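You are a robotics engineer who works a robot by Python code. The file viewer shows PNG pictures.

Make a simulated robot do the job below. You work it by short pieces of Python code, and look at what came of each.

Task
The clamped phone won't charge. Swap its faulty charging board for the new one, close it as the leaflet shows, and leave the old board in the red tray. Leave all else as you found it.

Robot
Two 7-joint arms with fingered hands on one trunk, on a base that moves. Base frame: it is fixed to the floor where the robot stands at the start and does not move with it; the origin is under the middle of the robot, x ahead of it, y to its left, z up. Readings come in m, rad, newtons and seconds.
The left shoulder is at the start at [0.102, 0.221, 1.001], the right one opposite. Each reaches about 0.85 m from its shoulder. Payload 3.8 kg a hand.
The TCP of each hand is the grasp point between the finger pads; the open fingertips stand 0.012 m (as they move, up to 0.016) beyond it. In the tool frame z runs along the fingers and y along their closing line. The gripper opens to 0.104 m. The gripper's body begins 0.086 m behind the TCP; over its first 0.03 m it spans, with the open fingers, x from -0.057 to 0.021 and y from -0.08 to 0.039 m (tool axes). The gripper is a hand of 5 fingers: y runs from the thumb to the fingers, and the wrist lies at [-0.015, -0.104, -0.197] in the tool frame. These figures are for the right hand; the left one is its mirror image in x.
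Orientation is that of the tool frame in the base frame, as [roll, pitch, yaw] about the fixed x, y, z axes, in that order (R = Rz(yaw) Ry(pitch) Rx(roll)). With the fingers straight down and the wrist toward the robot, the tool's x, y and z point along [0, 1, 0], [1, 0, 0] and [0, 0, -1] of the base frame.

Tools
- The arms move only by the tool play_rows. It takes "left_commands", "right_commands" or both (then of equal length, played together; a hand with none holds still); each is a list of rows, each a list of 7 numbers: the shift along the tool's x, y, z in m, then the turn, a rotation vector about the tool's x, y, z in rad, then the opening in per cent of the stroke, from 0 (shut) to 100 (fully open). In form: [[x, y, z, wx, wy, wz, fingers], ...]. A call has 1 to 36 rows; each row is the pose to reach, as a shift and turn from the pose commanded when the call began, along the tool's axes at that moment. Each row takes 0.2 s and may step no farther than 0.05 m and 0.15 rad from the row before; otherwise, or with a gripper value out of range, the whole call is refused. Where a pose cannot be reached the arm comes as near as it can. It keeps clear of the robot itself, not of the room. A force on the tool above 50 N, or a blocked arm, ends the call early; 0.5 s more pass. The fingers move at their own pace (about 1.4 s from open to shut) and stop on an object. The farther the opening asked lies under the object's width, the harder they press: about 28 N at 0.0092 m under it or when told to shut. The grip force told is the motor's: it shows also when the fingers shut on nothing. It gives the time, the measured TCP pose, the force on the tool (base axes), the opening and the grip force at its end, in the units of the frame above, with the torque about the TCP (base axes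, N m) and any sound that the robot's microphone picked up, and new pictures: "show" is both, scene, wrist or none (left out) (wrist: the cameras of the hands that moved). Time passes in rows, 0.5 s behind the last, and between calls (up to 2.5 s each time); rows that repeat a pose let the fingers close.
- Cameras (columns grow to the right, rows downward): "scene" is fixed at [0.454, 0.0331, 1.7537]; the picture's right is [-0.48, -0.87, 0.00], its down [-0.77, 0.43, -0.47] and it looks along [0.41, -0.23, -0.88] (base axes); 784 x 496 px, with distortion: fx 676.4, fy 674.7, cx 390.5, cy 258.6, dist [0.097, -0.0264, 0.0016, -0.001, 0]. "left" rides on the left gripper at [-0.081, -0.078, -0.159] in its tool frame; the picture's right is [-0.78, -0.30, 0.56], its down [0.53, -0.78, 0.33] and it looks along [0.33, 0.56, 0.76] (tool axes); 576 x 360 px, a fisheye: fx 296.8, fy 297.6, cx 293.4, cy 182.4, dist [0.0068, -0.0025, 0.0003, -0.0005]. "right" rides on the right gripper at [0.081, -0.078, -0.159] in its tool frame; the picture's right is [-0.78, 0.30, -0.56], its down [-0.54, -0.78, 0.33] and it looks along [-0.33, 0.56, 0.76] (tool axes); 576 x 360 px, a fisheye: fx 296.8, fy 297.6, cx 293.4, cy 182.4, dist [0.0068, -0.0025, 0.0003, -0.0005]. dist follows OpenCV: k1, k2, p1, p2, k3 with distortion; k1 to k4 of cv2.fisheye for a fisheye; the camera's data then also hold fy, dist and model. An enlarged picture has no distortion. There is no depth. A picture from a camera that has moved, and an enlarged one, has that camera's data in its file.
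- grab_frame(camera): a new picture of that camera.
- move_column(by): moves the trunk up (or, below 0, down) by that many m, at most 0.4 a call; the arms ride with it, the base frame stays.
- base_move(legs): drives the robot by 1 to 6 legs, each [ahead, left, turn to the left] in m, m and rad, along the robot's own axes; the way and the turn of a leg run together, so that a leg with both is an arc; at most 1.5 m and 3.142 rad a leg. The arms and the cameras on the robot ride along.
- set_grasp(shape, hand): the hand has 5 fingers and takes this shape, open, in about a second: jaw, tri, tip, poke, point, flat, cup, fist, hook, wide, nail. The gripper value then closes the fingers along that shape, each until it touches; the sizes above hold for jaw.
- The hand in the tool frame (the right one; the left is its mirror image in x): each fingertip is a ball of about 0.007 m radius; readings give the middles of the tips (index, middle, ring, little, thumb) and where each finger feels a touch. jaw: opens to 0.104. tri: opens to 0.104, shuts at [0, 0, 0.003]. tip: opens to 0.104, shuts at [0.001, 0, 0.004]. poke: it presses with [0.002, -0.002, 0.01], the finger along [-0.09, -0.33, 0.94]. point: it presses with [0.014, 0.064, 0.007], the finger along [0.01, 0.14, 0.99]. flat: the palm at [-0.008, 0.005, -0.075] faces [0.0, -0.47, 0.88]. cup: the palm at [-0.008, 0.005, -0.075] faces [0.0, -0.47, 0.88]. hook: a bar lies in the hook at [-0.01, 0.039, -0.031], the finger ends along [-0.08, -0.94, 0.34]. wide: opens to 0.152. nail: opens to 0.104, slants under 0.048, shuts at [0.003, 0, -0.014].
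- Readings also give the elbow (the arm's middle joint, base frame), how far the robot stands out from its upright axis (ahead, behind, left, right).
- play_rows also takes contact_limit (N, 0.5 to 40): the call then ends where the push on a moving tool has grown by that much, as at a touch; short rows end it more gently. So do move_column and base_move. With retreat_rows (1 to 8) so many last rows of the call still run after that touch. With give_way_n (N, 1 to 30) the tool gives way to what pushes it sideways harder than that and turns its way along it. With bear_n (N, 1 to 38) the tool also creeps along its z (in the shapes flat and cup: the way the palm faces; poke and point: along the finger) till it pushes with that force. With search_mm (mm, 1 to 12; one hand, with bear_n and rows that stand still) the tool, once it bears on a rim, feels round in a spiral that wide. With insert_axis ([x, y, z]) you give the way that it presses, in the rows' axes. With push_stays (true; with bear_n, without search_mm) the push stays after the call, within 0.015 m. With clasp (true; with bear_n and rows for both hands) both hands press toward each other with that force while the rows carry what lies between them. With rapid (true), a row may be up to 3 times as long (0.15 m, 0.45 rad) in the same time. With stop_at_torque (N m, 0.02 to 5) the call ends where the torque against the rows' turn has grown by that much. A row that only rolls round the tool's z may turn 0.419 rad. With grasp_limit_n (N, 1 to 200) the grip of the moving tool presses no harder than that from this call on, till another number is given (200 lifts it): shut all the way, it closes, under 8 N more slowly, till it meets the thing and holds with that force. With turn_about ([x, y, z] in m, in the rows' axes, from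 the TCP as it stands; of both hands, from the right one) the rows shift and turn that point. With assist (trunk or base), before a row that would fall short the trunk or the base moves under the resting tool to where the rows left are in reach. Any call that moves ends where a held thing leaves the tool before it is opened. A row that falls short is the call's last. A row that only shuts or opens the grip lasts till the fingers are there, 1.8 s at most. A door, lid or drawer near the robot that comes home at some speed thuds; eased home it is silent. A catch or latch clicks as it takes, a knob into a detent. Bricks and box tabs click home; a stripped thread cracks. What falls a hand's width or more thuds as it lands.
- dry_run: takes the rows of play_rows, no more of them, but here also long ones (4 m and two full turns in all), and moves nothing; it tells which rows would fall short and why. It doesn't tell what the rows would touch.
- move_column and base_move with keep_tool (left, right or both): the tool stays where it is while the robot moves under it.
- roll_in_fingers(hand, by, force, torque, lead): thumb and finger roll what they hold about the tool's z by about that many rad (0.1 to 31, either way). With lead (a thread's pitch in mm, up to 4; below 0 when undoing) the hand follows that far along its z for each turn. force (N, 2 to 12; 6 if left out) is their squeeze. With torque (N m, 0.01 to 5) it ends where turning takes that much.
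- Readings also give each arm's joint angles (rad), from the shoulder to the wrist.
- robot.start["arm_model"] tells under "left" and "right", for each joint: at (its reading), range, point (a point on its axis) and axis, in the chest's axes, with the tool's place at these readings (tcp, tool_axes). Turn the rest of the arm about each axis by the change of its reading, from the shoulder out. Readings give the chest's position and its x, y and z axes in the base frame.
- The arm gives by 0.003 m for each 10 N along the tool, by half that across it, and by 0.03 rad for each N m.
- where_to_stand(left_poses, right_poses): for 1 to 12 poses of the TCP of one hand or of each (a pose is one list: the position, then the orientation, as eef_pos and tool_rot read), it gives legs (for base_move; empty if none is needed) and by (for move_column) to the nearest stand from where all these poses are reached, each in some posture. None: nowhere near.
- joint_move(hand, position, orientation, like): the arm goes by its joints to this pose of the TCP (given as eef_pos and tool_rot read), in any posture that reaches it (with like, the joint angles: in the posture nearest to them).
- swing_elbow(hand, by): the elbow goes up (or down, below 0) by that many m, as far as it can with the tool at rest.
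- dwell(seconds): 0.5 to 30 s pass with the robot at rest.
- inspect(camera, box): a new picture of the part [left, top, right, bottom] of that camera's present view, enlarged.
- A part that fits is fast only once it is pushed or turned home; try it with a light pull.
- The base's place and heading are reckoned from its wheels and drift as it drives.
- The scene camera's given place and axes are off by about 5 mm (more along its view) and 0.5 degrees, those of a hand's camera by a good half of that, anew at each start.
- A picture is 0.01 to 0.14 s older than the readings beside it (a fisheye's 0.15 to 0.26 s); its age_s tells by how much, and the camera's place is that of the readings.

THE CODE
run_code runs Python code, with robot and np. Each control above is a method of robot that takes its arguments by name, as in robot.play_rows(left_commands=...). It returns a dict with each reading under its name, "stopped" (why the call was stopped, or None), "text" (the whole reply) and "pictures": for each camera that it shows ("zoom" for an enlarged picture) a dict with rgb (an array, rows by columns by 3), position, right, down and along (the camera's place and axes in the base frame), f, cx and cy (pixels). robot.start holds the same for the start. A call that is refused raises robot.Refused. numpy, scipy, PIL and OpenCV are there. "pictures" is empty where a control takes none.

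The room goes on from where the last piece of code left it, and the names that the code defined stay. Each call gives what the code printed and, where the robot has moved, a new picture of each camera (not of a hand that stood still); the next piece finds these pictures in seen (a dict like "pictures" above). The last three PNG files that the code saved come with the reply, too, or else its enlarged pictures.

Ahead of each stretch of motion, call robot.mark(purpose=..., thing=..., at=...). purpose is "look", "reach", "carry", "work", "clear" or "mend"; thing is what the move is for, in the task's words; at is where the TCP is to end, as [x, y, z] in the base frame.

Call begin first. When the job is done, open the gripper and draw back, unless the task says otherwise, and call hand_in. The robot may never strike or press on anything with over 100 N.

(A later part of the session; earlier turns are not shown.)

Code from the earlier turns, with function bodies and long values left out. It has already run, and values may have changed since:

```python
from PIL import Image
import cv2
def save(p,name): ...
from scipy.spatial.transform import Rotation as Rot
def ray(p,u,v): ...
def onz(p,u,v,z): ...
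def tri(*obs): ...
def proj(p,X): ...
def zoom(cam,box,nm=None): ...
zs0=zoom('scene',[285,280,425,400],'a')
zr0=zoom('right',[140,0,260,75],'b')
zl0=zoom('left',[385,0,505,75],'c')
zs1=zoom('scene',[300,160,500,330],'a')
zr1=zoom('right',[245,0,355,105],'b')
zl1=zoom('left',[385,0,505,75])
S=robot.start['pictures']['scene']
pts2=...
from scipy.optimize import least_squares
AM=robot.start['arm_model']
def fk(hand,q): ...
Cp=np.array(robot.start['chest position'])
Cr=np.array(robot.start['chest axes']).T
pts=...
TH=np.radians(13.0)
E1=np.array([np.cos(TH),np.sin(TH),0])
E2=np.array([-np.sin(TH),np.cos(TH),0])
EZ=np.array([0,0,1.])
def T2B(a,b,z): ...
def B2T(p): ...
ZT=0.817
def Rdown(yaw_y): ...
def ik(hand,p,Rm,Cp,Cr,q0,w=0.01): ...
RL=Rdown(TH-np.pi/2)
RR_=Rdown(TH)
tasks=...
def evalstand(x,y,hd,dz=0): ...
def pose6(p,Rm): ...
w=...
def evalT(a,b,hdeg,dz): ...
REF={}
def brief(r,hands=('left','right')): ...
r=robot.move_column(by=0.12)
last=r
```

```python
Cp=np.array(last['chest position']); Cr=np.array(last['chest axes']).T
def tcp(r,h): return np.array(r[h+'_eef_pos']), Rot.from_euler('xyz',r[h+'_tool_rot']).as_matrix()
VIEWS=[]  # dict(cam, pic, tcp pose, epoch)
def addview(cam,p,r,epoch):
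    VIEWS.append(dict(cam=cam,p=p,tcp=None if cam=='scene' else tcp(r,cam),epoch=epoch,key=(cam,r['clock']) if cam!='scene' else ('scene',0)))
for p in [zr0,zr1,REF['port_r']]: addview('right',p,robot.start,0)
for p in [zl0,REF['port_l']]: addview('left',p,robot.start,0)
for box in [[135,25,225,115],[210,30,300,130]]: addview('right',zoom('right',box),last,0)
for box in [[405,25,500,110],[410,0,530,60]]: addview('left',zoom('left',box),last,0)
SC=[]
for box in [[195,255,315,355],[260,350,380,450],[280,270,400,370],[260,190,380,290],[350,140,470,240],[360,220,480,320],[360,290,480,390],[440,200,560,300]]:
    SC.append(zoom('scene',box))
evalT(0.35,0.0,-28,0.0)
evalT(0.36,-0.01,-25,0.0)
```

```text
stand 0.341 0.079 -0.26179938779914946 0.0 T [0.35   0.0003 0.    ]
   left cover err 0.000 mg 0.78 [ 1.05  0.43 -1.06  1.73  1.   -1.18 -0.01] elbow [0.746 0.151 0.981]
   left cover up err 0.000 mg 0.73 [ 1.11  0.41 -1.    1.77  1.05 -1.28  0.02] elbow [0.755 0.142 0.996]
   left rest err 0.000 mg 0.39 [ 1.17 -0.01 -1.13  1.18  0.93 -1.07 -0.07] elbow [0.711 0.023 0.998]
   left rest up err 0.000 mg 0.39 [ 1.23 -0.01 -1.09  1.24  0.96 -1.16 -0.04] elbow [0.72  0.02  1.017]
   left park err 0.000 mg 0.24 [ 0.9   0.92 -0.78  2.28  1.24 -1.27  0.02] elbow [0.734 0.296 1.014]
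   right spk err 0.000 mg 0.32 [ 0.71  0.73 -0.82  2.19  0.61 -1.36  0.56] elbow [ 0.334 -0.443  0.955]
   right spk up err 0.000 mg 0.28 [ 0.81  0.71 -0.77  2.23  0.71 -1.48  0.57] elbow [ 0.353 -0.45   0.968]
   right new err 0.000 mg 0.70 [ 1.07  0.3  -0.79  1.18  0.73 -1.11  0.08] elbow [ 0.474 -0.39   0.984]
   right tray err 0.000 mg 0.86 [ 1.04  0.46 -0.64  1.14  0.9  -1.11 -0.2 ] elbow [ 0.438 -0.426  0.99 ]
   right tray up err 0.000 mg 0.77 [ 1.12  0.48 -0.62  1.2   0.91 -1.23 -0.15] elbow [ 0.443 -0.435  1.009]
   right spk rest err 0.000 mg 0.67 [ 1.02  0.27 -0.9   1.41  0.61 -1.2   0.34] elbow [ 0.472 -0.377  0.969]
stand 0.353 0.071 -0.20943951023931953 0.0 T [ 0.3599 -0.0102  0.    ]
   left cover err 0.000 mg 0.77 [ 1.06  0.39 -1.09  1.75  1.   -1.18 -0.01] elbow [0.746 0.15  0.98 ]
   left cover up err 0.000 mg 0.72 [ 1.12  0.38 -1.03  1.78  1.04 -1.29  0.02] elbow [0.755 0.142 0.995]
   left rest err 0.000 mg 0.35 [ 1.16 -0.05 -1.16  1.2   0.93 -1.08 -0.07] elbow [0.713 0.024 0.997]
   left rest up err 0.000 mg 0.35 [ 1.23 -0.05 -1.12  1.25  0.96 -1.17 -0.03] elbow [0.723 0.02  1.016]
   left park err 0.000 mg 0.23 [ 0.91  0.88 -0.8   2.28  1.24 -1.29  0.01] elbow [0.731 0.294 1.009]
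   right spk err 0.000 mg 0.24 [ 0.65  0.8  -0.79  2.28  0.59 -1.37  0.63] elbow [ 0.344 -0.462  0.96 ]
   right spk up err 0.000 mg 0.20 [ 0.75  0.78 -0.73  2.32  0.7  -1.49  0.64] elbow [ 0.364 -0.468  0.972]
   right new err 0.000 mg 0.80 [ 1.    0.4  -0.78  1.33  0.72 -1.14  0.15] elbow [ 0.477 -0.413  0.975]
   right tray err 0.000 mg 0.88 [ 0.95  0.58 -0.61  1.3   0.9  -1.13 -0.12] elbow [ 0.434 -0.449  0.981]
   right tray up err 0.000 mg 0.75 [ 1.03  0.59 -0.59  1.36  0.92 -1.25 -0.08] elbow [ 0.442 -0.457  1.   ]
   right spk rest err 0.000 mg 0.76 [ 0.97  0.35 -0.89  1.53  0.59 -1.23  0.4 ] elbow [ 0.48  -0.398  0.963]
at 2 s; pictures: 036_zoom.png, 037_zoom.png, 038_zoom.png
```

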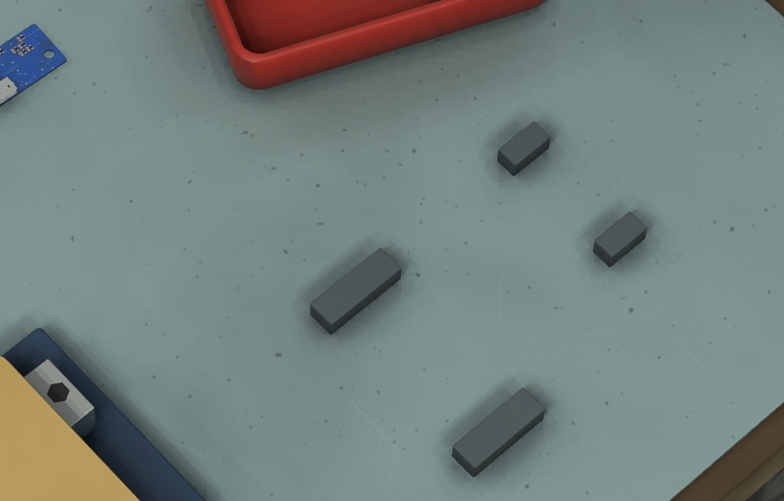

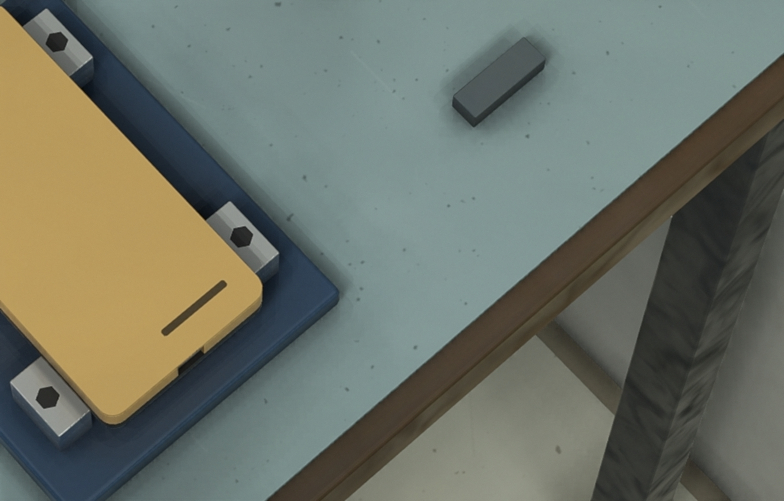

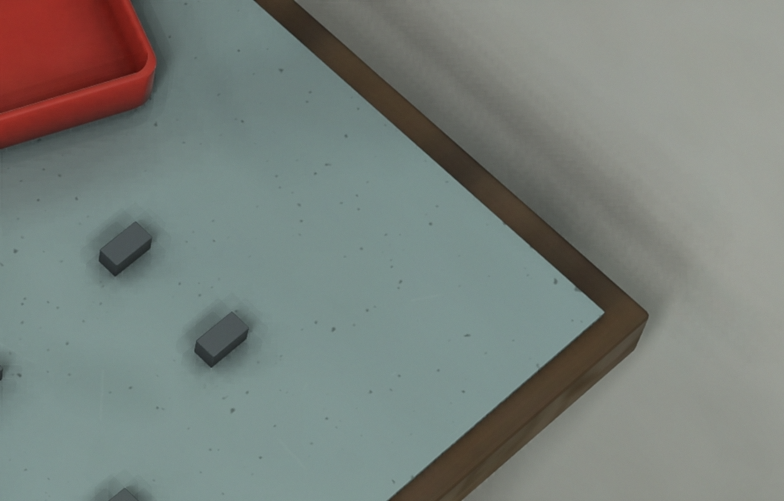

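```python
print(proj(S,[T2B(0.42,-0.57,1.02),T2B(0.42,-0.60,0.9),T2B(0.35,-0.57,1.05)]))
goal=T2B(0.35,0.01,0)[:2]; hd=TH+np.radians(-27)
th=hd; V=np.array([[np.sin(th)/th,-(1-np.cos(th))/th],[(1-np.cos(th))/th,np.sin(th)/th]])
al=np.linalg.solve(V,goal); print(goal,al,th)
robot.mark(purpose='reach',thing='the clamped phone',at=[0.80,-0.097,0.85])
r=robot.base_move(legs=[[float(al[0]),float(al[1]),float(th)]]); last=r
print(r['text'])
```

```text
[[731.0947 320.2298]
 [704.1617 341.7425]
 [801.67   354.838 ]]
[0.3388 0.0885] [0.3263 0.1294] -0.24434609527920612
clock: 6.0
left_eef_pos: [0.9183, 0.1299, 1.1232]
left_tool_rot: [-3.14, 0.0, 1.322]
left_wrist_force: [0.7, 0.7, 0.2]
left_moment: [0.01, 0.0, -0.01]
left_grip_width: 0.1036
left_gripper_force: 0.0
left_shape: jaw
left_fingertips: [[-0.0052, 0.0588, 0.003], [0.011, 0.0593, 0.0039], [0.0274, 0.0603, 0.0002], [0.0435, 0.0567, -0.0193], [0.0004, -0.0588, 0.0024]]
left_joint angles: [1.367, 0.585, -0.548, 1.827, 0.829, -1.972, 0.656]
left_elbow: [0.7243, 0.3708, 1.0788]
right_eef_pos: [0.7891, -0.314, 1.0656]
right_tool_rot: [-3.141, -0.004, 1.322]
right_wrist_force: [0.3, 0.6, -0.5]
right_moment: [0.03, 0.03, -0.04]
right_grip_width: 0.1036
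right_gripper_force: 0.0
right_shape: jaw
right_fingertips: [[0.006, 0.0578, 0.0032], [-0.0113, 0.0584, 0.0036], [-0.0277, 0.0583, 0.0002], [-0.0432, 0.0567, -0.019], [0.0003, -0.0593, 0.0025]]
right_joint angles: [1.049, 0.859, -0.335, 1.957, 0.927, -1.808, 0.524]
right_elbow: [0.4586, -0.39, 1.0406]
trunk travel left (down, up): [-0.219, 0.237]
robot x, y, heading: [0.3506, 0.0855, -0.246]
stands out: [0.619, 0.389, 0.447, 0.516]
chest position: [0.3612, 0.0835, 1.1466]
chest axes: [[0.9587, -0.2433, -0.1474], [0.246, 0.9693, 0.0001], [0.1428, -0.0363, 0.9891]]
at 6 s; pictures: scene, right, left
```

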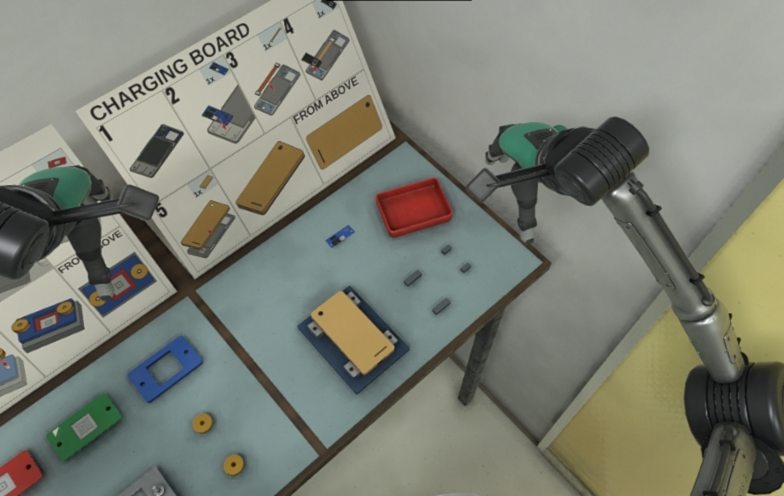

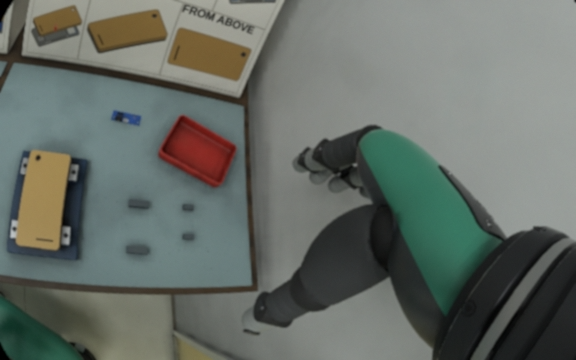

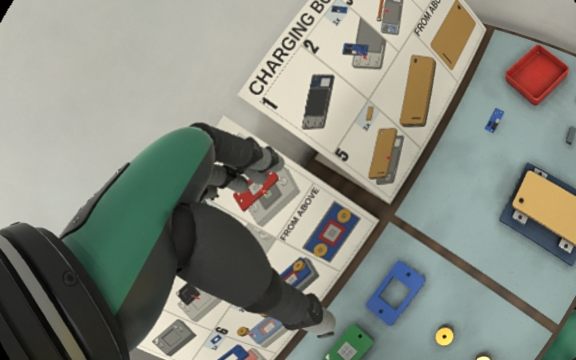

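```python
Cp=np.array(last['chest position']); Cr=np.array(last['chest axes']).T
for box in [[0,140,110,270],[90,90,200,190],[100,180,250,280],[0,70,110,160]]: addview('right',zoom('right',box),last,1)
for box in [[450,90,570,200],[460,150,576,270],[480,30,576,130]]: addview('left',zoom('left',box),last,1)
zoom('left',[285,65,350,135],'a');zoom('left',[325,5,395,75],'b');zoom('left',[350,110,420,195],'c');
```

```text
at 6 s; pictures: a.png, b.png, c.png
```

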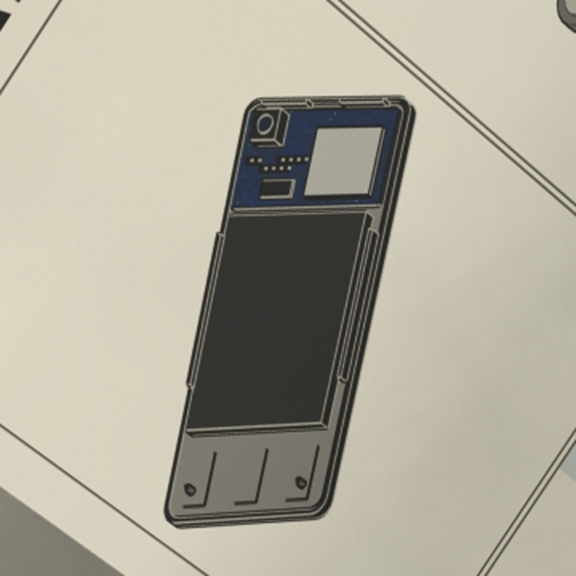

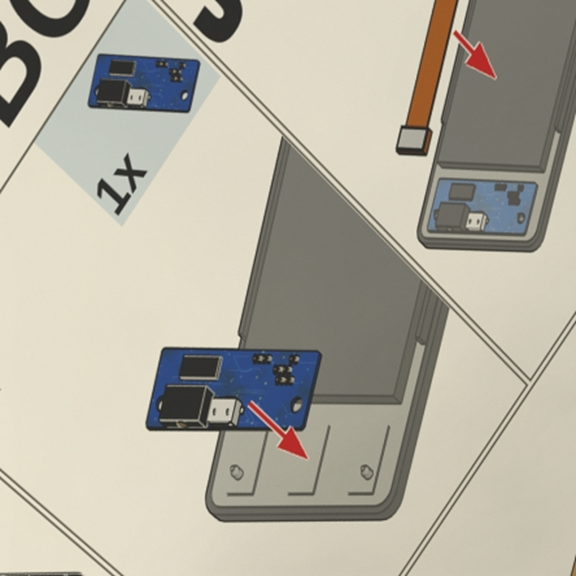

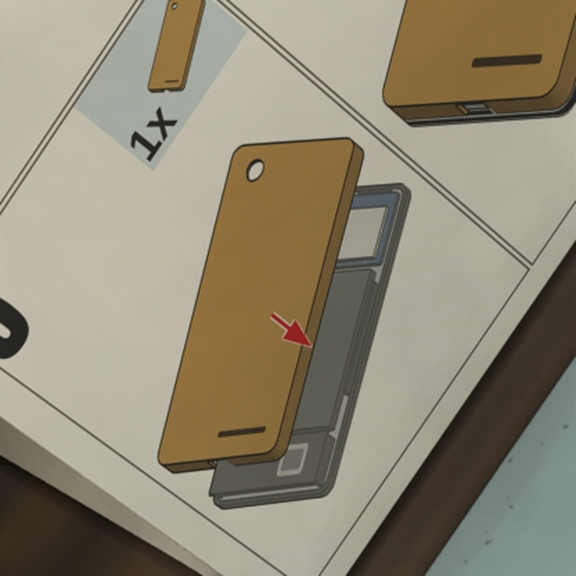

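```python
def ortho(p,z,b,res):
    # b=(e1min,e1max,e2min,e2max); picture up=+e1, left=+e2
    n1=int(round((b[1]-b[0])/res)); n2=int(round((b[3]-b[2])/res))
    a=b[1]-(np.arange(n1)+.5)*res; c=b[3]-(np.arange(n2)+.5)*res
    A,C=np.meshgrid(a,c,indexing='ij')
    X=A[...,None]*E1+C[...,None]*E2+z*EZ
    D=X-np.array(p['position'])
    zc=D@np.array(p['along'])
    if 'dist' in p:
        uv=proj(p,X.reshape(-1,3)).reshape(n1,n2,2); u=uv[...,0];v=uv[...,1]
    else:
        u=p['f']*(D@np.array(p['right']))/zc+p['cx']; v=p['f']*(D@np.array(p['down']))/zc+p['cy']
    H,W=p['rgb'].shape[:2]
    m=(u>1)&(u<W-2)&(v>1)&(v<H-2)&(zc>0)
    im=cv2.remap(np.ascontiguousarray(p['rgb']),u.astype(np.float32),v.astype(np.float32),cv2.INTER_CUBIC)
    im[~m]=0
    return im,m
def o2w(b,res,u,v,z): return T2B(b[1]-(v+.5)*res,b[3]-(u+.5)*res,z)
def matmask(im,m):
    f=cv2.medianBlur(im,9).astype(np.float32)+1
    r_,g_,b_=f[...,0],f[...,1],f[...,2]
    k=(g_/r_>1.07)&(g_/r_<1.40)&(b_/g_>0.9)&(b_/g_<1.13)&(g_>88)&m
    return cv2.erode(k.astype(np.uint8),np.ones((15,15),np.uint8))>0
def speck(im,m):
    g=im.astype(np.float32).mean(2)+1; k=matmask(im,m)
    bg=cv2.medianBlur(g.astype(np.uint8),15).astype(np.float32)+1
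    h=cv2.GaussianBlur((bg-g)/bg,(0,0),1.6); h-=np.median(h[k]) if k.any() else 0
    h[~k]=0
    return h,k
BB=(0.655,1.0,-0.58,-0.14); RES=0.00025
SCO=[]; mos=np.zeros((1380,1760),np.float32); own=-np.ones(mos.shape,int); mrgb=np.zeros(mos.shape+(3,),np.uint8)
for i,p in enumerate(SC):
    im,m=ortho(p,ZT,BB,RES); h,k=speck(im,m); n=k&(own<0); mos[n]=h[n]; own[n]=i; mrgb[m]=im[m]
Image.fromarray(mrgb).resize((1100,862)).save('a.png')
Image.fromarray(np.clip(mos*2000+30,0,255).astype(np.uint8)).resize((1100,862)).save('b.png')
for v in VIEWS:
    im,m=ortho(v['p'],ZT,BB,RES); h,k=speck(im,m)
    c=cv2.matchTemplate(cv2.copyMakeBorder(cv2.GaussianBlur(np.clip(mos,0,.06),(0,0),2),100,100,100,100,0),cv2.GaussianBlur(np.clip(h,0,.06),(0,0),2)-0,cv2.TM_CCORR)
    c=c-cv2.GaussianBlur(c,(0,0),15)
    j=np.unravel_index(c.argmax(),c.shape); print(v['key'],round(v['p']['f']),k.sum(),(np.array(j)-100)*RES*1000,round(float(c.max()/c.std()),1))
```

```text
('right', 0.0) 1058 444721 [3.25 2.  ] 10.7
('right', 0.0) 1287 642120 [2.   5.75] 13.5
('right', 0.0) 1563 91912 [3. 2.] 15.5
('left', 0.0) 826 680705 [10.25  5.75] 18.9
('left', 0.0) 992 464723 [10.    5.75] 19.0
('right', 2.0) 1366 409656 [1.5  4.75] 14.1
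('right', 2.0) 1439 693285 [4.25 5.75] 14.6
('left', 2.0) 1060 697573 [14.5  8. ] 17.3
('left', 2.0) 722 994919 [15.25  8.  ] 17.6
('right', 6.0) 658 377363 [ 8.   -0.75] 16.1
('right', 6.0) 1101 449156 [10.    0.25] 19.3
('right', 6.0) 889 605144 [11.   -0.25] 17.1
('right', 6.0) 618 526323 [ 7.25 -0.5 ] 19.7
('left', 6.0) 696 735061 [15.5  1.5] 19.7
('left', 6.0) 690 589332 [14.5  2. ] 17.8
('left', 6.0) 640 590824 [15.75  1.  ] 20.6
at 6 s; pictures: a.png, b.png
```

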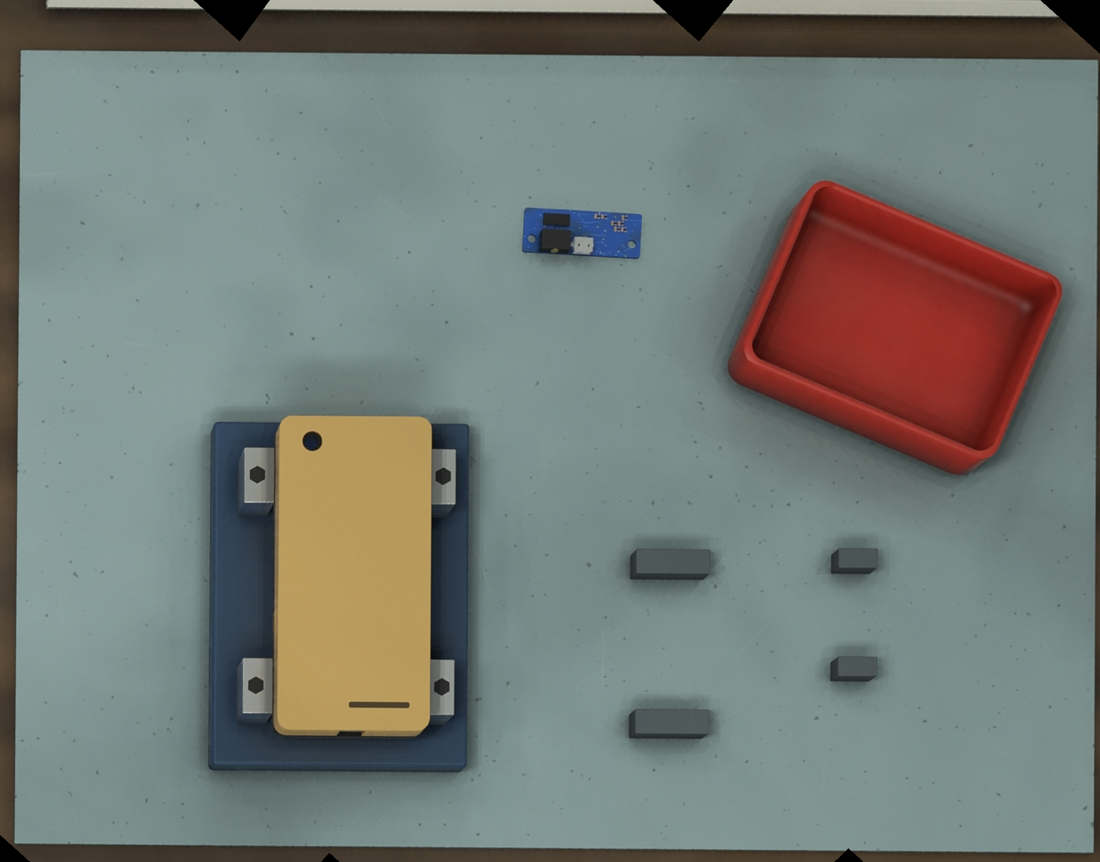

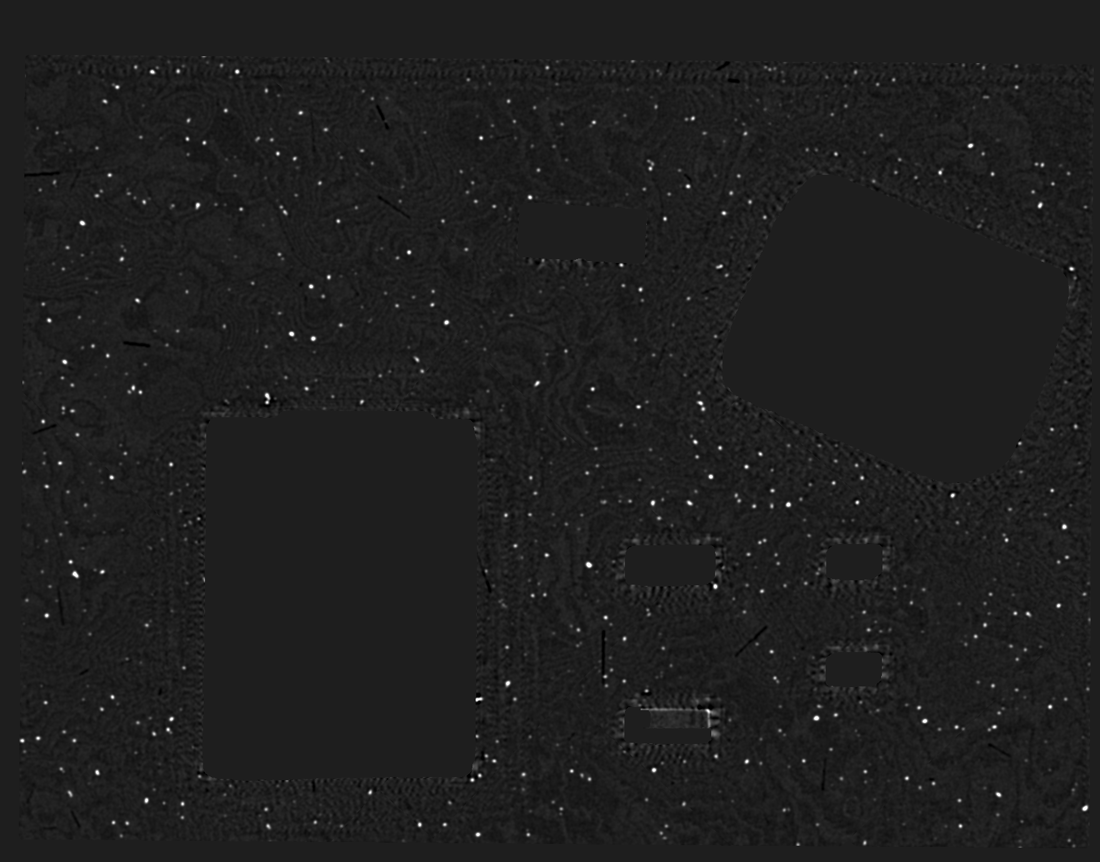

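```python
from scipy import ndimage as ndi
from scipy.spatial import cKDTree
def peaks(h,k,thr):
    mx=(h==ndi.maximum_filter(h,9))&(h>thr)&(cv2.erode(k.astype(np.uint8),np.ones((9,9),np.uint8))>0)
    out=[]
    for v,u in zip(*np.nonzero(mx)):
        if v<5 or u<5 or v>h.shape[0]-6 or u>h.shape[1]-6: continue
        w=np.clip(h[v-4:v+5,u-4:u+5]-0.4*h[v,u],0,None); g=np.arange(-4,5)
        out.append((u+(w.sum(0)@g)/w.sum(),v+(w.sum(1)@g)/w.sum(),h[v,u]))
    return np.array(out).reshape(-1,3)
def o2wv(b,res,P,z): return (b[1]-(P[:,1:2]+.5)*res)*E1+(b[3]-(P[:,0:1]+.5)*res)*E2+z*EZ
ZS=ZT
SP=peaks(mos,own>=0,0.04); SW=o2wv(BB,RES,SP,ZS)
SO=np.array(S['position']); SD=SW-SO; SD/=np.linalg.norm(SD,axis=1)[:,None]
print(len(SP))
mosb=cv2.GaussianBlur(np.clip(mos,0,.06),(0,0),2)
def matchview(v):
    im,m=ortho(v['p'],ZS,BB,RES); h,k=speck(im,m)
    c=cv2.matchTemplate(cv2.copyMakeBorder(mosb,100,100,100,100,0),cv2.GaussianBlur(np.clip(h,0,.06),(0,0),2),cv2.TM_CCORR)
    c=c-cv2.GaussianBlur(c,(0,0),15); j=np.array(np.unravel_index(c.argmax(),c.shape))-100
    P=peaks(h,k,0.03); v['idx']=np.zeros(0,int); v['dirs']=np.zeros((0,3))
    if len(P)<6: return 0,0
    Q=P[:,:2]+j[::-1]; T=cKDTree(SP[:,:2])
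    d,i=T.query(Q); g=d<6
    if g.sum()<6: return 0,0
    for thr in [4,3,2.5,2.0]:
        if g.sum()<6: return 0,0
        if g.sum()>25:
            Hm,_=cv2.findHomography(P[g,:2],SP[i[g],:2],cv2.RANSAC,1.5)
        else:
            A_,_=cv2.estimateAffine2D(P[g,:2],SP[i[g],:2],ransacReprojThreshold=1.5); Hm=np.vstack([A_,[0,0,1]])
        Q=cv2.perspectiveTransform(P[None,:,:2],Hm)[0]; d,i=T.query(Q); g=d<thr
    W=o2wv(BB,RES,P[g],ZS); D=W-np.array(v['p']['position']); v['dirs']=D/np.linalg.norm(D,axis=1)[:,None]; v['idx']=i[g]
    return int(g.sum()),round(float(np.median(d[g])),2)
for v in VIEWS: print(v['key'],matchview(v))
def corr(cam,o,tc,epoch,x,dk=None):
    # returns corrected origin and the rotation to apply to directions
    if cam=='scene':
        Rc=Rot.from_rotvec(x[0:3]).as_matrix(); oc=o+x[3:6]
    else:
        k=6 if cam=='left' else 12; tp,tR=tc
        Rc=Rot.from_rotvec(tR@x[k:k+3]).as_matrix(); oc=o+tR@x[k+3:k+6]
        if dk is not None:
            Rk=Rot.from_rotvec(dk[:3]).as_matrix(); oc=tp+dk[3:]+Rk@(oc-tp); Rc=Rk@Rc
    if epoch==0:
        Rz=Rot.from_rotvec([0,0,x[20]]).as_matrix(); c0=np.array([0.35,0.085,0]); oc=Rz@(oc-c0)+c0+[x[18],x[19],0]; Rc=Rz@Rc
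    return oc,Rc
def hit(o,D,z): return o+D*((z-o[2])/D[:,2])[:,None]
SIG=np.array([.006]*3+[.005]*3+[.0035]*3+[.002]*3+[.0035]*3+[.002]*3+[.005,.005,.005,0.02])
EXTRA=[]
def BA(x0=None,sp=0.0004,sr=0.0012,verbose=True):
    keys=sorted({v['key'] for v in VIEWS if len(v['idx'])})
    def res(x):
        z=ZS+x[21]; oc,Rc=corr('scene',SO,None,0,x); W=hit(oc,SD@Rc.T,z); out=[]
        for v in VIEWS:
            if not len(v['idx']): continue
            j=22+6*keys.index(v['key']); o,R_=corr(v['cam'],np.array(v['p']['position']),v['tcp'],v['epoch'],x,x[j:j+6])
            D=W[v['idx']]-o; D/=np.linalg.norm(D,axis=1)[:,None]
            n=len(v['idx']); dist=np.linalg.norm(W[v['idx']].mean(0)-o)
            e=(D-v['dirs']@R_.T)*dist/0.00015/max(1,np.sqrt(n/60)); out.append(e.ravel())
        for fn in EXTRA: out.append(fn(x,keys))
        out.append(x[:22]/SIG); out.append(x[22:]/np.tile([sr]*3+[sp]*3,len(keys)))
        return np.concatenate(out)
    s=least_squares(res,np.zeros(22+6*len(keys)),x_scale=0.001,loss='soft_l1',f_scale=2.0)
    sd=np.sqrt(np.diag(np.linalg.inv(s.jac.T@s.jac)))
    x=s.x
    if verbose:
        for nm,a,b in [('scene',0,6),('left',6,12),('right',12,18),('odo,z',18,22)]: print(nm,np.round(x[a:b]*1000,2),'+-',np.round(sd[a:b]*1000,2))
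        for i,k in enumerate(keys): print(k,np.round(x[22+6*i:28+6*i]*1000,2))
        print('rms',np.sqrt(np.mean(s.fun**2)))
    return x,{k:x[22+6*i:28+6*i] for i,k in enumerate(keys)}
XC,DK=BA()
```

```text
394
('right', 0.0) (63, 0.15)
('right', 0.0) (106, 0.21)
('right', 0.0) (20, 0.15)
('left', 0.0) (137, 0.15)
('left', 0.0) (90, 0.12)
('right', 2.0) (65, 0.18)
('right', 2.0) (117, 0.17)
('left', 2.0) (150, 0.15)
('left', 2.0) (217, 0.21)
('right', 6.0) (69, 0.15)
('right', 6.0) (96, 0.14)
('right', 6.0) (125, 0.17)
('right', 6.0) (92, 0.17)
('left', 6.0) (162, 0.14)
('left', 6.0) (118, 0.13)
('left', 6.0) (136, 0.15)
scene [ 0.43 -5.63 13.76  2.42  0.02  0.92] +- [0.44 0.42 2.58 1.47 1.51 2.71]
left [ 0.81 -2.15  0.09 -1.01 -0.54  3.12] +- [0.84 0.78 2.55 1.54 1.46 1.9 ]
right [ 0.14 -3.58  3.9   1.04  0.2  -3.2 ] +- [0.73 0.74 2.58 1.54 1.45 1.94]
odo,z [-1.55 -0.52 -2.98 -7.4 ] +- [1.38 1.04 1.   2.52]
('left', 0.0) [-0.27  0.75  1.07  1.82  0.92  0.1 ]
('left', 2.0) [-0.87 -2.19 -1.58 -1.89 -0.47  0.75]
('left', 6.0) [ 1.33  0.64  0.34 -0.08 -0.24 -2.13]
('right', 0.0) [-0.36  0.2   0.2  -0.19  0.1   0.07]
('right', 2.0) [-0.41 -0.34 -0.35  0.17 -0.33  1.47]
('right', 6.0) [ 0.46  0.13 -0.28  0.09  0.24 -1.23]
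rms 0.24484826241389915
at 6 s; pictures: none, as the robot has not moved
```

```python
XC,DK=BA(sp=0.001,sr=0.002)
def cpic(p,cam,r,x=None,dk=None,epoch=1):
    x=XC if x is None else x
    o,Rc=corr(cam,np.array(p['position']),None if cam=='scene' else tcp(r,cam),0 if cam=='scene' else epoch,x,dk)
    q=dict(p); q['position']=o
    for k in ['right','down','along']: q[k]=Rc@np.array(p[k])
    return q
def drawtips(p,r,h,rad=0.007,scale=1):
    tp,tR=tcp(r,h); im=p['rgb'].copy()
    for t in r[h+'_fingertips']:
        X=tp+tR@np.array(t); uv=proj(p,X)[0]; d=X-p['position']
        n=d/np.linalg.norm(d); a=np.cross(n,[0,0,1.]); a/=np.linalg.norm(a); b=np.cross(n,a)
        ring=proj(p,X+rad*(np.cos(np.linspace(0,6.283,40))[:,None]*a+np.sin(np.linspace(0,6.283,40))[:,None]*b))
        cv2.polylines(im,[(ring*16).astype(np.int32)],True,(255,0,0),1,cv2.LINE_AA,4)
    return im
ims=[]
for h,boxes in [('left',[[215,130,295,210],[290,285,350,345]]),('right',[[285,130,365,210],[230,285,290,345]])]:
    row=[]
    for b in boxes:
        p=zoom(h,b); row.append(drawtips(cpic(p,h,last),last,h))
    ims.append(np.hstack(row))
Image.fromarray(ims[0]).save('a.png');Image.fromarray(ims[1]).save('b.png')
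```

```text
scene [ 0.53 -5.41 13.64  2.55 -0.23 -0.13] +- [0.44 0.43 2.66 1.55 1.61 3.09]
left [ 0.86 -2.09  0.15 -1.16 -0.55  3.  ] +- [1.2  1.16 2.59 1.66 1.51 1.94]
right [ 0.19 -3.29  3.62  1.23  0.14 -3.23] +- [1.12 1.15 2.66 1.66 1.49 2.  ]
odo,z [-0.81 -0.63 -2.66 -6.33] +- [1.89 1.37 1.55 3.04]
('left', 0.0) [-0.4   0.85  0.97  1.79  0.77  0.24]
('left', 2.0) [-0.76 -2.13 -1.59 -1.97 -0.7   0.72]
('left', 6.0) [ 1.15  0.83  0.54 -0.16 -0.31 -2.36]
('right', 0.0) [-0.6   0.2  -0.15 -0.23  0.19  0.42]
('right', 2.0) [-0.61 -0.21 -0.67  0.17 -0.27  1.6 ]
('right', 6.0) [ 0.32  0.22 -0.33  0.19  0.34 -1.21]
rms 0.20470998852936473
at 6 s; pictures: a.png, b.png
```

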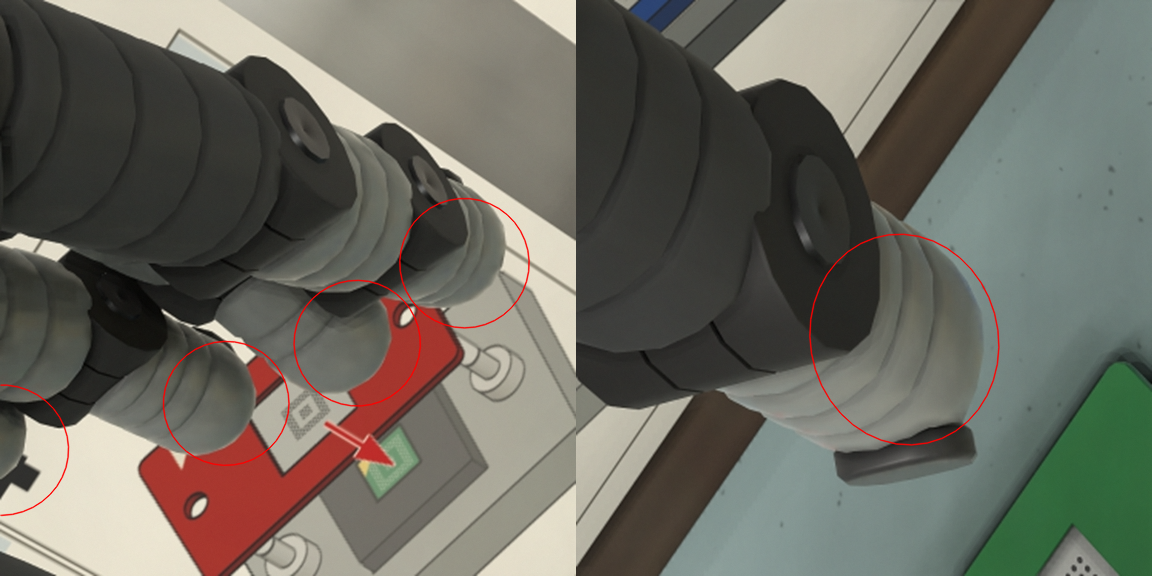

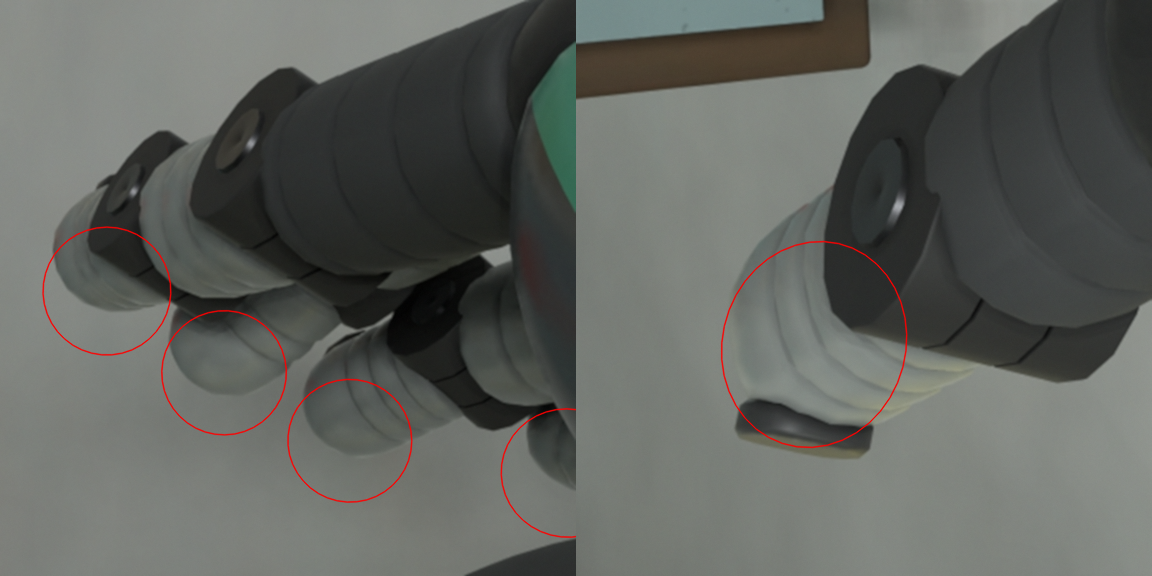

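```python
ims=[];FT={}
for h,boxes in [('left',[[215,130,295,210],[290,285,350,345]]),('right',[[285,130,365,210],[230,285,290,345]])]:
    row=[];FT[h]=[]
    for b in boxes:
        p=zoom(h,b); FT[h].append(p); row.append(drawtips(p,last,h,rad=0.0062))
    ims.append(np.hstack(row))
Image.fromarray(ims[0]).save('a.png');Image.fromarray(ims[1]).save('b.png')
for h,L in [('left',[(0,307,128),(0,428,180),(1,821-576,205)]),('right',[(0,238,140),(0,125,187),(1,880-576,190)])]:
    tp,tR=tcp(last,h)
    for i,u,v in L:
        o,d=ray(FT[h][i],u,v); o=tR.T@(o-tp); d=tR.T@d; print(h,o,d,o+d*(-0.01-o[2])/d[2])
r_tips=last
```

```text
left [-0.0804 -0.078  -0.1607] [0.3611 0.6764 0.642 ] [ 0.0043  0.0807 -0.01  ]
left [-0.0804 -0.078  -0.1607] [0.3323 0.6453 0.6879] [-0.0076  0.0633 -0.01  ]
left [-0.0804 -0.078  -0.1607] [0.4646 0.1669 0.8696] [ 0.0001 -0.0491 -0.01  ]
right [ 0.0808 -0.0778 -0.1606] [-0.3357  0.6642  0.6679] [ 0.0051  0.072  -0.01  ]
right [ 0.0808 -0.0778 -0.1606] [-0.3077  0.6343  0.7092] [ 0.0154  0.0569 -0.01  ]
right [ 0.0808 -0.0778 -0.1606] [-0.4359  0.1618  0.8853] [ 0.0066 -0.0503 -0.01  ]
at 6 s; pictures: a.png, b.png
```

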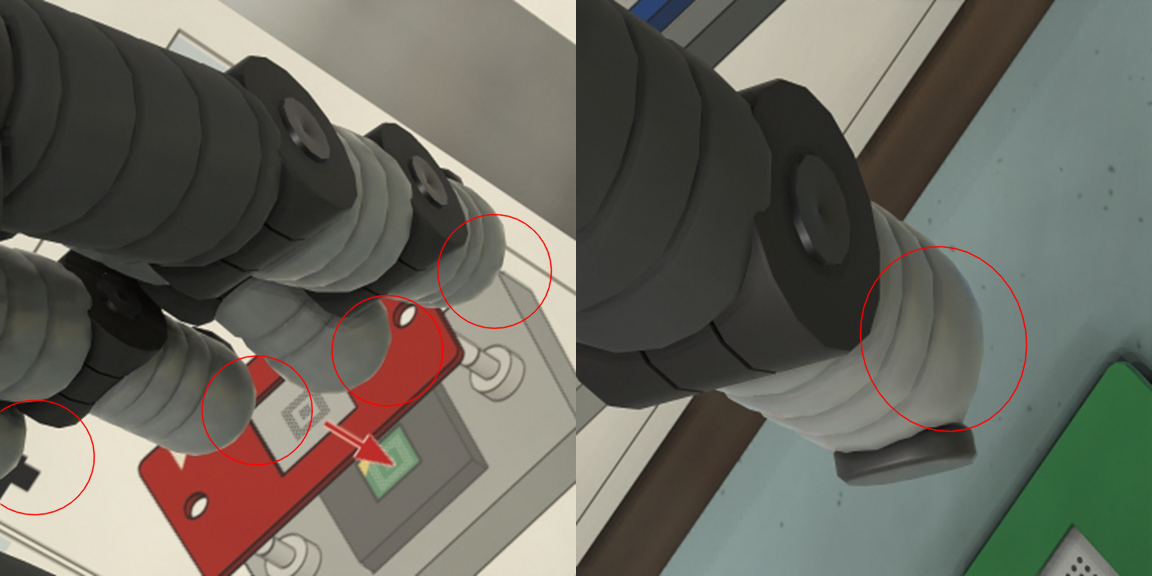

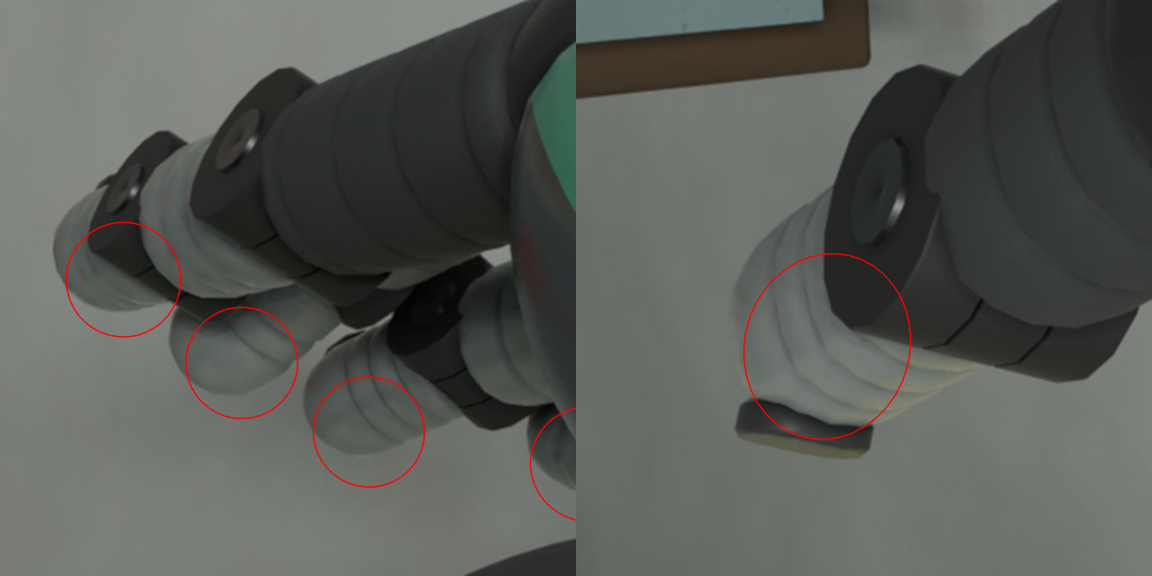

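```python
TIPOBS=[]
for h,L in [('left',[(0,449,252,0),(0,337,339,1),(0,201,401,2),(1,322,335,4)]),('right',[(0,108,256,0),(0,224,341,1),(0,358,401,2),(1,240,330,4)])]:
    tp,tR=tcp(r_tips,h)
    for i,u,v,k in L:
        o,d=ray(FT[h][i],u,v); TIPOBS.append((h,tR.T@(o-tp),tR.T@d,np.array(r_tips[h+'_fingertips'][k])))
def tipres(x,keys=None):
    out=[]
    for h,o,d,X in TIPOBS:
        k=6 if h=='left' else 12
        oo=o+x[k+3:k+6]; dd=Rot.from_rotvec(x[k:k+3]).apply(d); e=(X-oo)-dd*((X-oo)@dd); out.append(e)
    return np.array(out)
EXTRA[:]=[lambda x,keys:(tipres(x)/0.0012).ravel()]
SIG=np.array([.008]*3+[.005]*3+[.004]*3+[.003]*3+[.004]*3+[.003]*3+[.005,.005,.005,0.02])
XC,DK=BA(sp=0.001,sr=0.002); print(tipres(XC)*1000)
def cv(v):
    o,Rc=corr(v['cam'],np.array(v['p']['position']),v['tcp'],v['epoch'],XC,DK.get(v['key']))
    q=dict(v['p']); q['position']=o
    for k in ['right','down','along']: q[k]=Rc@np.array(v['p'][k])
    return q
def cs(p): return cpic(p,'scene',None)
cz={id(zs0):cs(zs0),id(zr0):cv(VIEWS[0]),id(zl0):cv(VIEWS[3]),id(zs1):cs(zs1),id(zr1):cv(VIEWS[1]),id(zl1):cv(VIEWS[3])}
print('mat z',ZS+XC[21])
for k,v in list(pts.items() if isinstance(pts,dict) else [])+list(pts2.items()):
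    X,e=tri(*[(cz[id(p)],u,w) for p,u,w in v]); print(k,B2T(X),e)
pts1={'camhole':[(zs0,248,139.5),(zr0,338.5,72),(zl0,104.5,225.5)],
'hexFL':[(zs0,224,203),(zr0,269.5,70),(zl0,92,279)],
'hexNL':[(zs0,376.5,373.5),(zr0,192.5,204),(zl0,234.5,323.5)],
'hexNR':[(zs0,538,240),(zr0,409,338.5)],
'hexFR':[(zs0,384.5,77),(zr0,460,202.5)],
'slotL':[(zs0,473,320.5),(zr0,301,269),(zl0,322,242)],
'slotR':[(zs0,524,277.5),(zr0,368,310),(zl0,369.5,195)],}
for k,v in pts1.items():
    X,e=tri(*[(cz[id(p)],u,w) for p,u,w in v]); print(k,B2T(X),e)
```

```text
scene [ 0.51 -5.39 11.43  1.7  -0.92 -0.29] +- [0.44 0.43 2.29 1.06 0.95 1.97]
left [ 0.91 -2.11  2.28 -1.54 -1.03  5.28] +- [1.22 1.17 2.32 0.86 0.88 1.13]
right [ 0.32 -3.35  5.97 -0.45 -1.27 -0.79] +- [1.14 1.15 2.37 0.89 0.9  1.2 ]
odo,z [ -2.15   0.45  -2.75 -10.24] +- [1.65 1.26 1.55 2.43]
('left', 0.0) [-0.37  0.81  0.89  1.61  0.69  0.02]
('left', 2.0) [-0.75 -2.19 -1.67 -2.16 -0.77  0.96]
('left', 6.0) [ 1.14  0.78  0.38 -0.24 -0.39 -2.13]
('right', 0.0) [-0.54  0.09 -0.01 -0.17  0.29  0.16]
('right', 2.0) [-0.54 -0.34 -0.53  0.23 -0.17  1.8 ]
('right', 6.0) [ 0.35  0.08 -0.27  0.33  0.37 -1.  ]
rms 0.20489914329963657
[[ 0.5022 -0.228  -0.043 ]
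 [-0.2546  0.1421  0.0258]
 [-0.6818  0.1577  0.3419]
 [ 0.9574  0.2543 -0.5245]
 [-0.4326 -0.3883  0.1298]
 [-0.4532 -0.1742 -0.105 ]
 [-0.3463 -1.1246  0.7365]
 [ 0.3343  1.0978  0.0387]]
mat z 0.8067618435946532
bholeL [ 0.917  -0.3533  0.8077] [0.0005, 0.0003, 0.0006]
bholeR [ 0.9147 -0.3938  0.8078] [0.0002, 0.0003, 0.0003]
longF_a [ 0.7883 -0.3947  0.8146] [0.0003, 0.0003]
longF_b [ 0.7788 -0.4235  0.815 ] [0.0, 0.0]
shortF_a [ 0.7892 -0.4753  0.8145] [0.0002, 0.0002]
camhole [ 0.8205 -0.2586  0.8402] [0.0001, 0.0002, 0.0001]
hexFL [ 0.8108 -0.2388  0.8312] [0.0001, 0.0003, 0.0004]
hexNL [ 0.7273 -0.2387  0.8314] [0.0001, 0.0003, 0.0004]
hexNR [ 0.7273 -0.3121  0.8314] [0.0001, 0.0001]
hexFR [ 0.8106 -0.3123  0.8317] [0.0002, 0.0002]
slotL [ 0.7174 -0.274   0.8404] [0.0003, 0.0003, 0.0]
slotR [ 0.7173 -0.2968  0.8406] [0.0001, 0.0002, 0.0003]
at 6 s; pictures: none, as the robot has not moved
```

```python
from scipy.spatial.transform import Slerp
from scipy.interpolate import BSpline
ZM=ZS+XC[21]
oc,Rc=corr('scene',SO,None,0,XC); MATW=hit(oc,SD@Rc.T,ZM)
def mkrows(p0,R0,g0,wps,v=0.035,w=0.11,nmin=3,gspan=(0,1),n=None):
    # smooth path from (p0,R0) past the control points wps[:-1] to wps[-1]; each wp=(pos,R,opening)
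    P=[p0]+[np.array(a[0]) for a in wps]; Rv=[np.zeros(3)]+[Rot.from_matrix(R0.T@a[1]).as_rotvec() for a in wps]
    C=np.hstack([np.array(P),np.array(Rv)]); m=len(C); k=min(2,m-1)
    kn=np.r_[[0]*k,np.linspace(0,1,m-k+1),[1]*k]; Y=BSpline(kn,C,k)(np.linspace(0,1,600))
    ds=np.maximum(np.linalg.norm(np.diff(Y[:,:3],axis=0),axis=1)/v,np.linalg.norm(np.diff(Y[:,3:],axis=0),axis=1)/w)+1e-9
    s=np.r_[0,np.cumsum(ds)]
    if n is None: n=int(min(36,max(nmin,np.ceil(s[-1]*1.3)+1)))
    t=np.linspace(0,1,400); vel=np.minimum(1,np.minimum(t,1-t)/0.25); vel=np.sin(vel*np.pi/2); u=np.cumsum(vel); u=(u-u[0])/(u[-1]-u[0])
    rows=[]
    for i in range(1,n+1):
        si=np.interp(i/n,t,u)*s[-1]; y=np.array([np.interp(si,s,Y[:,j]) for j in range(6)])
        a=np.clip((i/n-gspan[0])/(gspan[1]-gspan[0]),0,1)
        rows.append([float(c) for c in np.r_[R0.T@(y[:3]-p0),y[3:],g0+(wps[-1][2]-g0)*a]])
    return rows
def pct(w): return float(np.clip(w/0.104*100,0,100))
GP={'left':100.,'right':100.}
def play(hand=None,rows=None,both=None,**kw):
    global last
    cmds={hand+'_commands':rows} if both is None else {h+'_commands':both[h] for h in both}
    last=robot.play_rows(**cmds,**kw)
    for k_,rw in cmds.items(): GP[k_.split('_')[0]]=rw[-1][6]
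    brief(last,[k_.split('_')[0] for k_ in cmds])
    ex=[l for l in last['text'].split('\n') if not l.startswith(('left_','right_','clock','trunk travel','robot x','stands out','chest '))]
    if ex: print('TEXT:',ex)
    return last
im,m=ortho(cs(REF['phone']),0.8403,(0.70,0.84,-0.3255,-0.2255),0.0002); Image.fromarray(im).save('a.png')
robot.mark(purpose='reach',thing="the phone's back cover",at=list(map(float,T2B(0.767,-0.2755,0.846))))
last=robot.set_grasp(shape='tri',hand='left'); print(last['left_fingertips'])
p0,R0_=tcp(last,'left')
rows=mkrows(p0,R0_,100,[(T2B(0.775,-0.262,0.95),RL,0),(T2B(0.767,-0.2755,0.872),RL,pct(0.080))])
print(len(rows)); print(robot.dry_run(left_commands=rows)['text'])
```

```text
[[-0.0087, 0.0583, 0.0035], [0.009, 0.0588, 0.0041], [0.0247, -0.0067, -0.0531], [0.0357, -0.009, -0.0561], [0.0004, -0.0588, 0.0024]]
16
every row is in reach
left fingertips at the last pose, as now bent (base frame): [[0.815, -0.154, 0.87], [0.832, -0.151, 0.869], [0.833, -0.083, 0.925], [0.843, -0.079, 0.928], [0.797, -0.038, 0.87]]
at 7 s; pictures: scene, a.png
```

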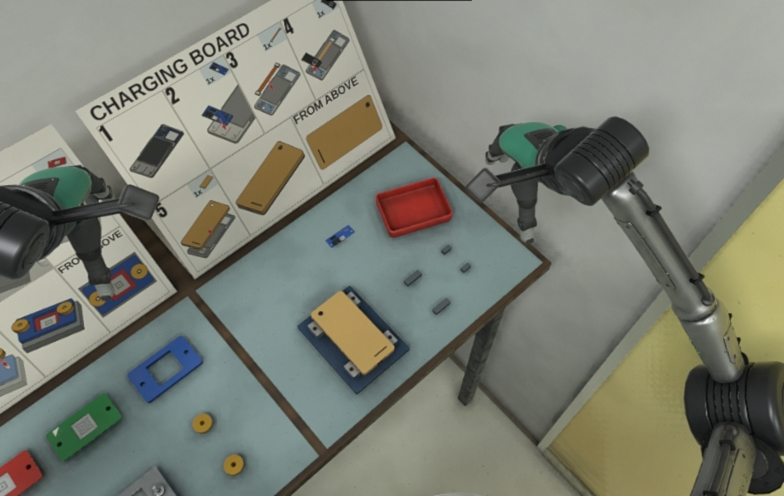

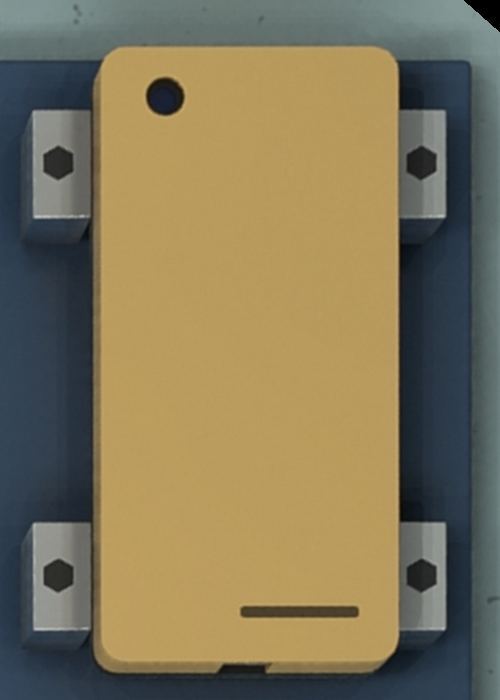

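```python
rows=mkrows(p0,R0_,100,[(T2B(0.777,-0.262,0.95),RL,0),(T2B(0.7692,-0.2755,0.870),RL,pct(0.080))])
play('left',rows); print(last['left_fingertips'],last['left_joint angles'])
```

```text
stopped: None t 10.8
left T [ 0.7701 -0.2766  0.8708] B [0.8126, -0.0963, 0.8708] rot [3.139, 0.001, 0.225] F [-0.3, -0.5, -0.4] M [0.0, 0.01, 0.0] w 0.0788 gf 0.0 elb [0.7499 0.1464 0.983 ]
TEXT: ["left joints allow a turn about the tool's z of: [1.92, -1.571]"]
[[-0.0071, 0.046, 0.0038], [0.0087, 0.0471, 0.0037], [0.0255, -0.0077, -0.056], [0.0364, -0.0083, -0.0619], [-0.0001, -0.0482, 0.0027]] [1.068, 0.372, -1.014, 1.707, 1.002, -1.236, -0.028]
at 11 s; pictures: scene, left
```

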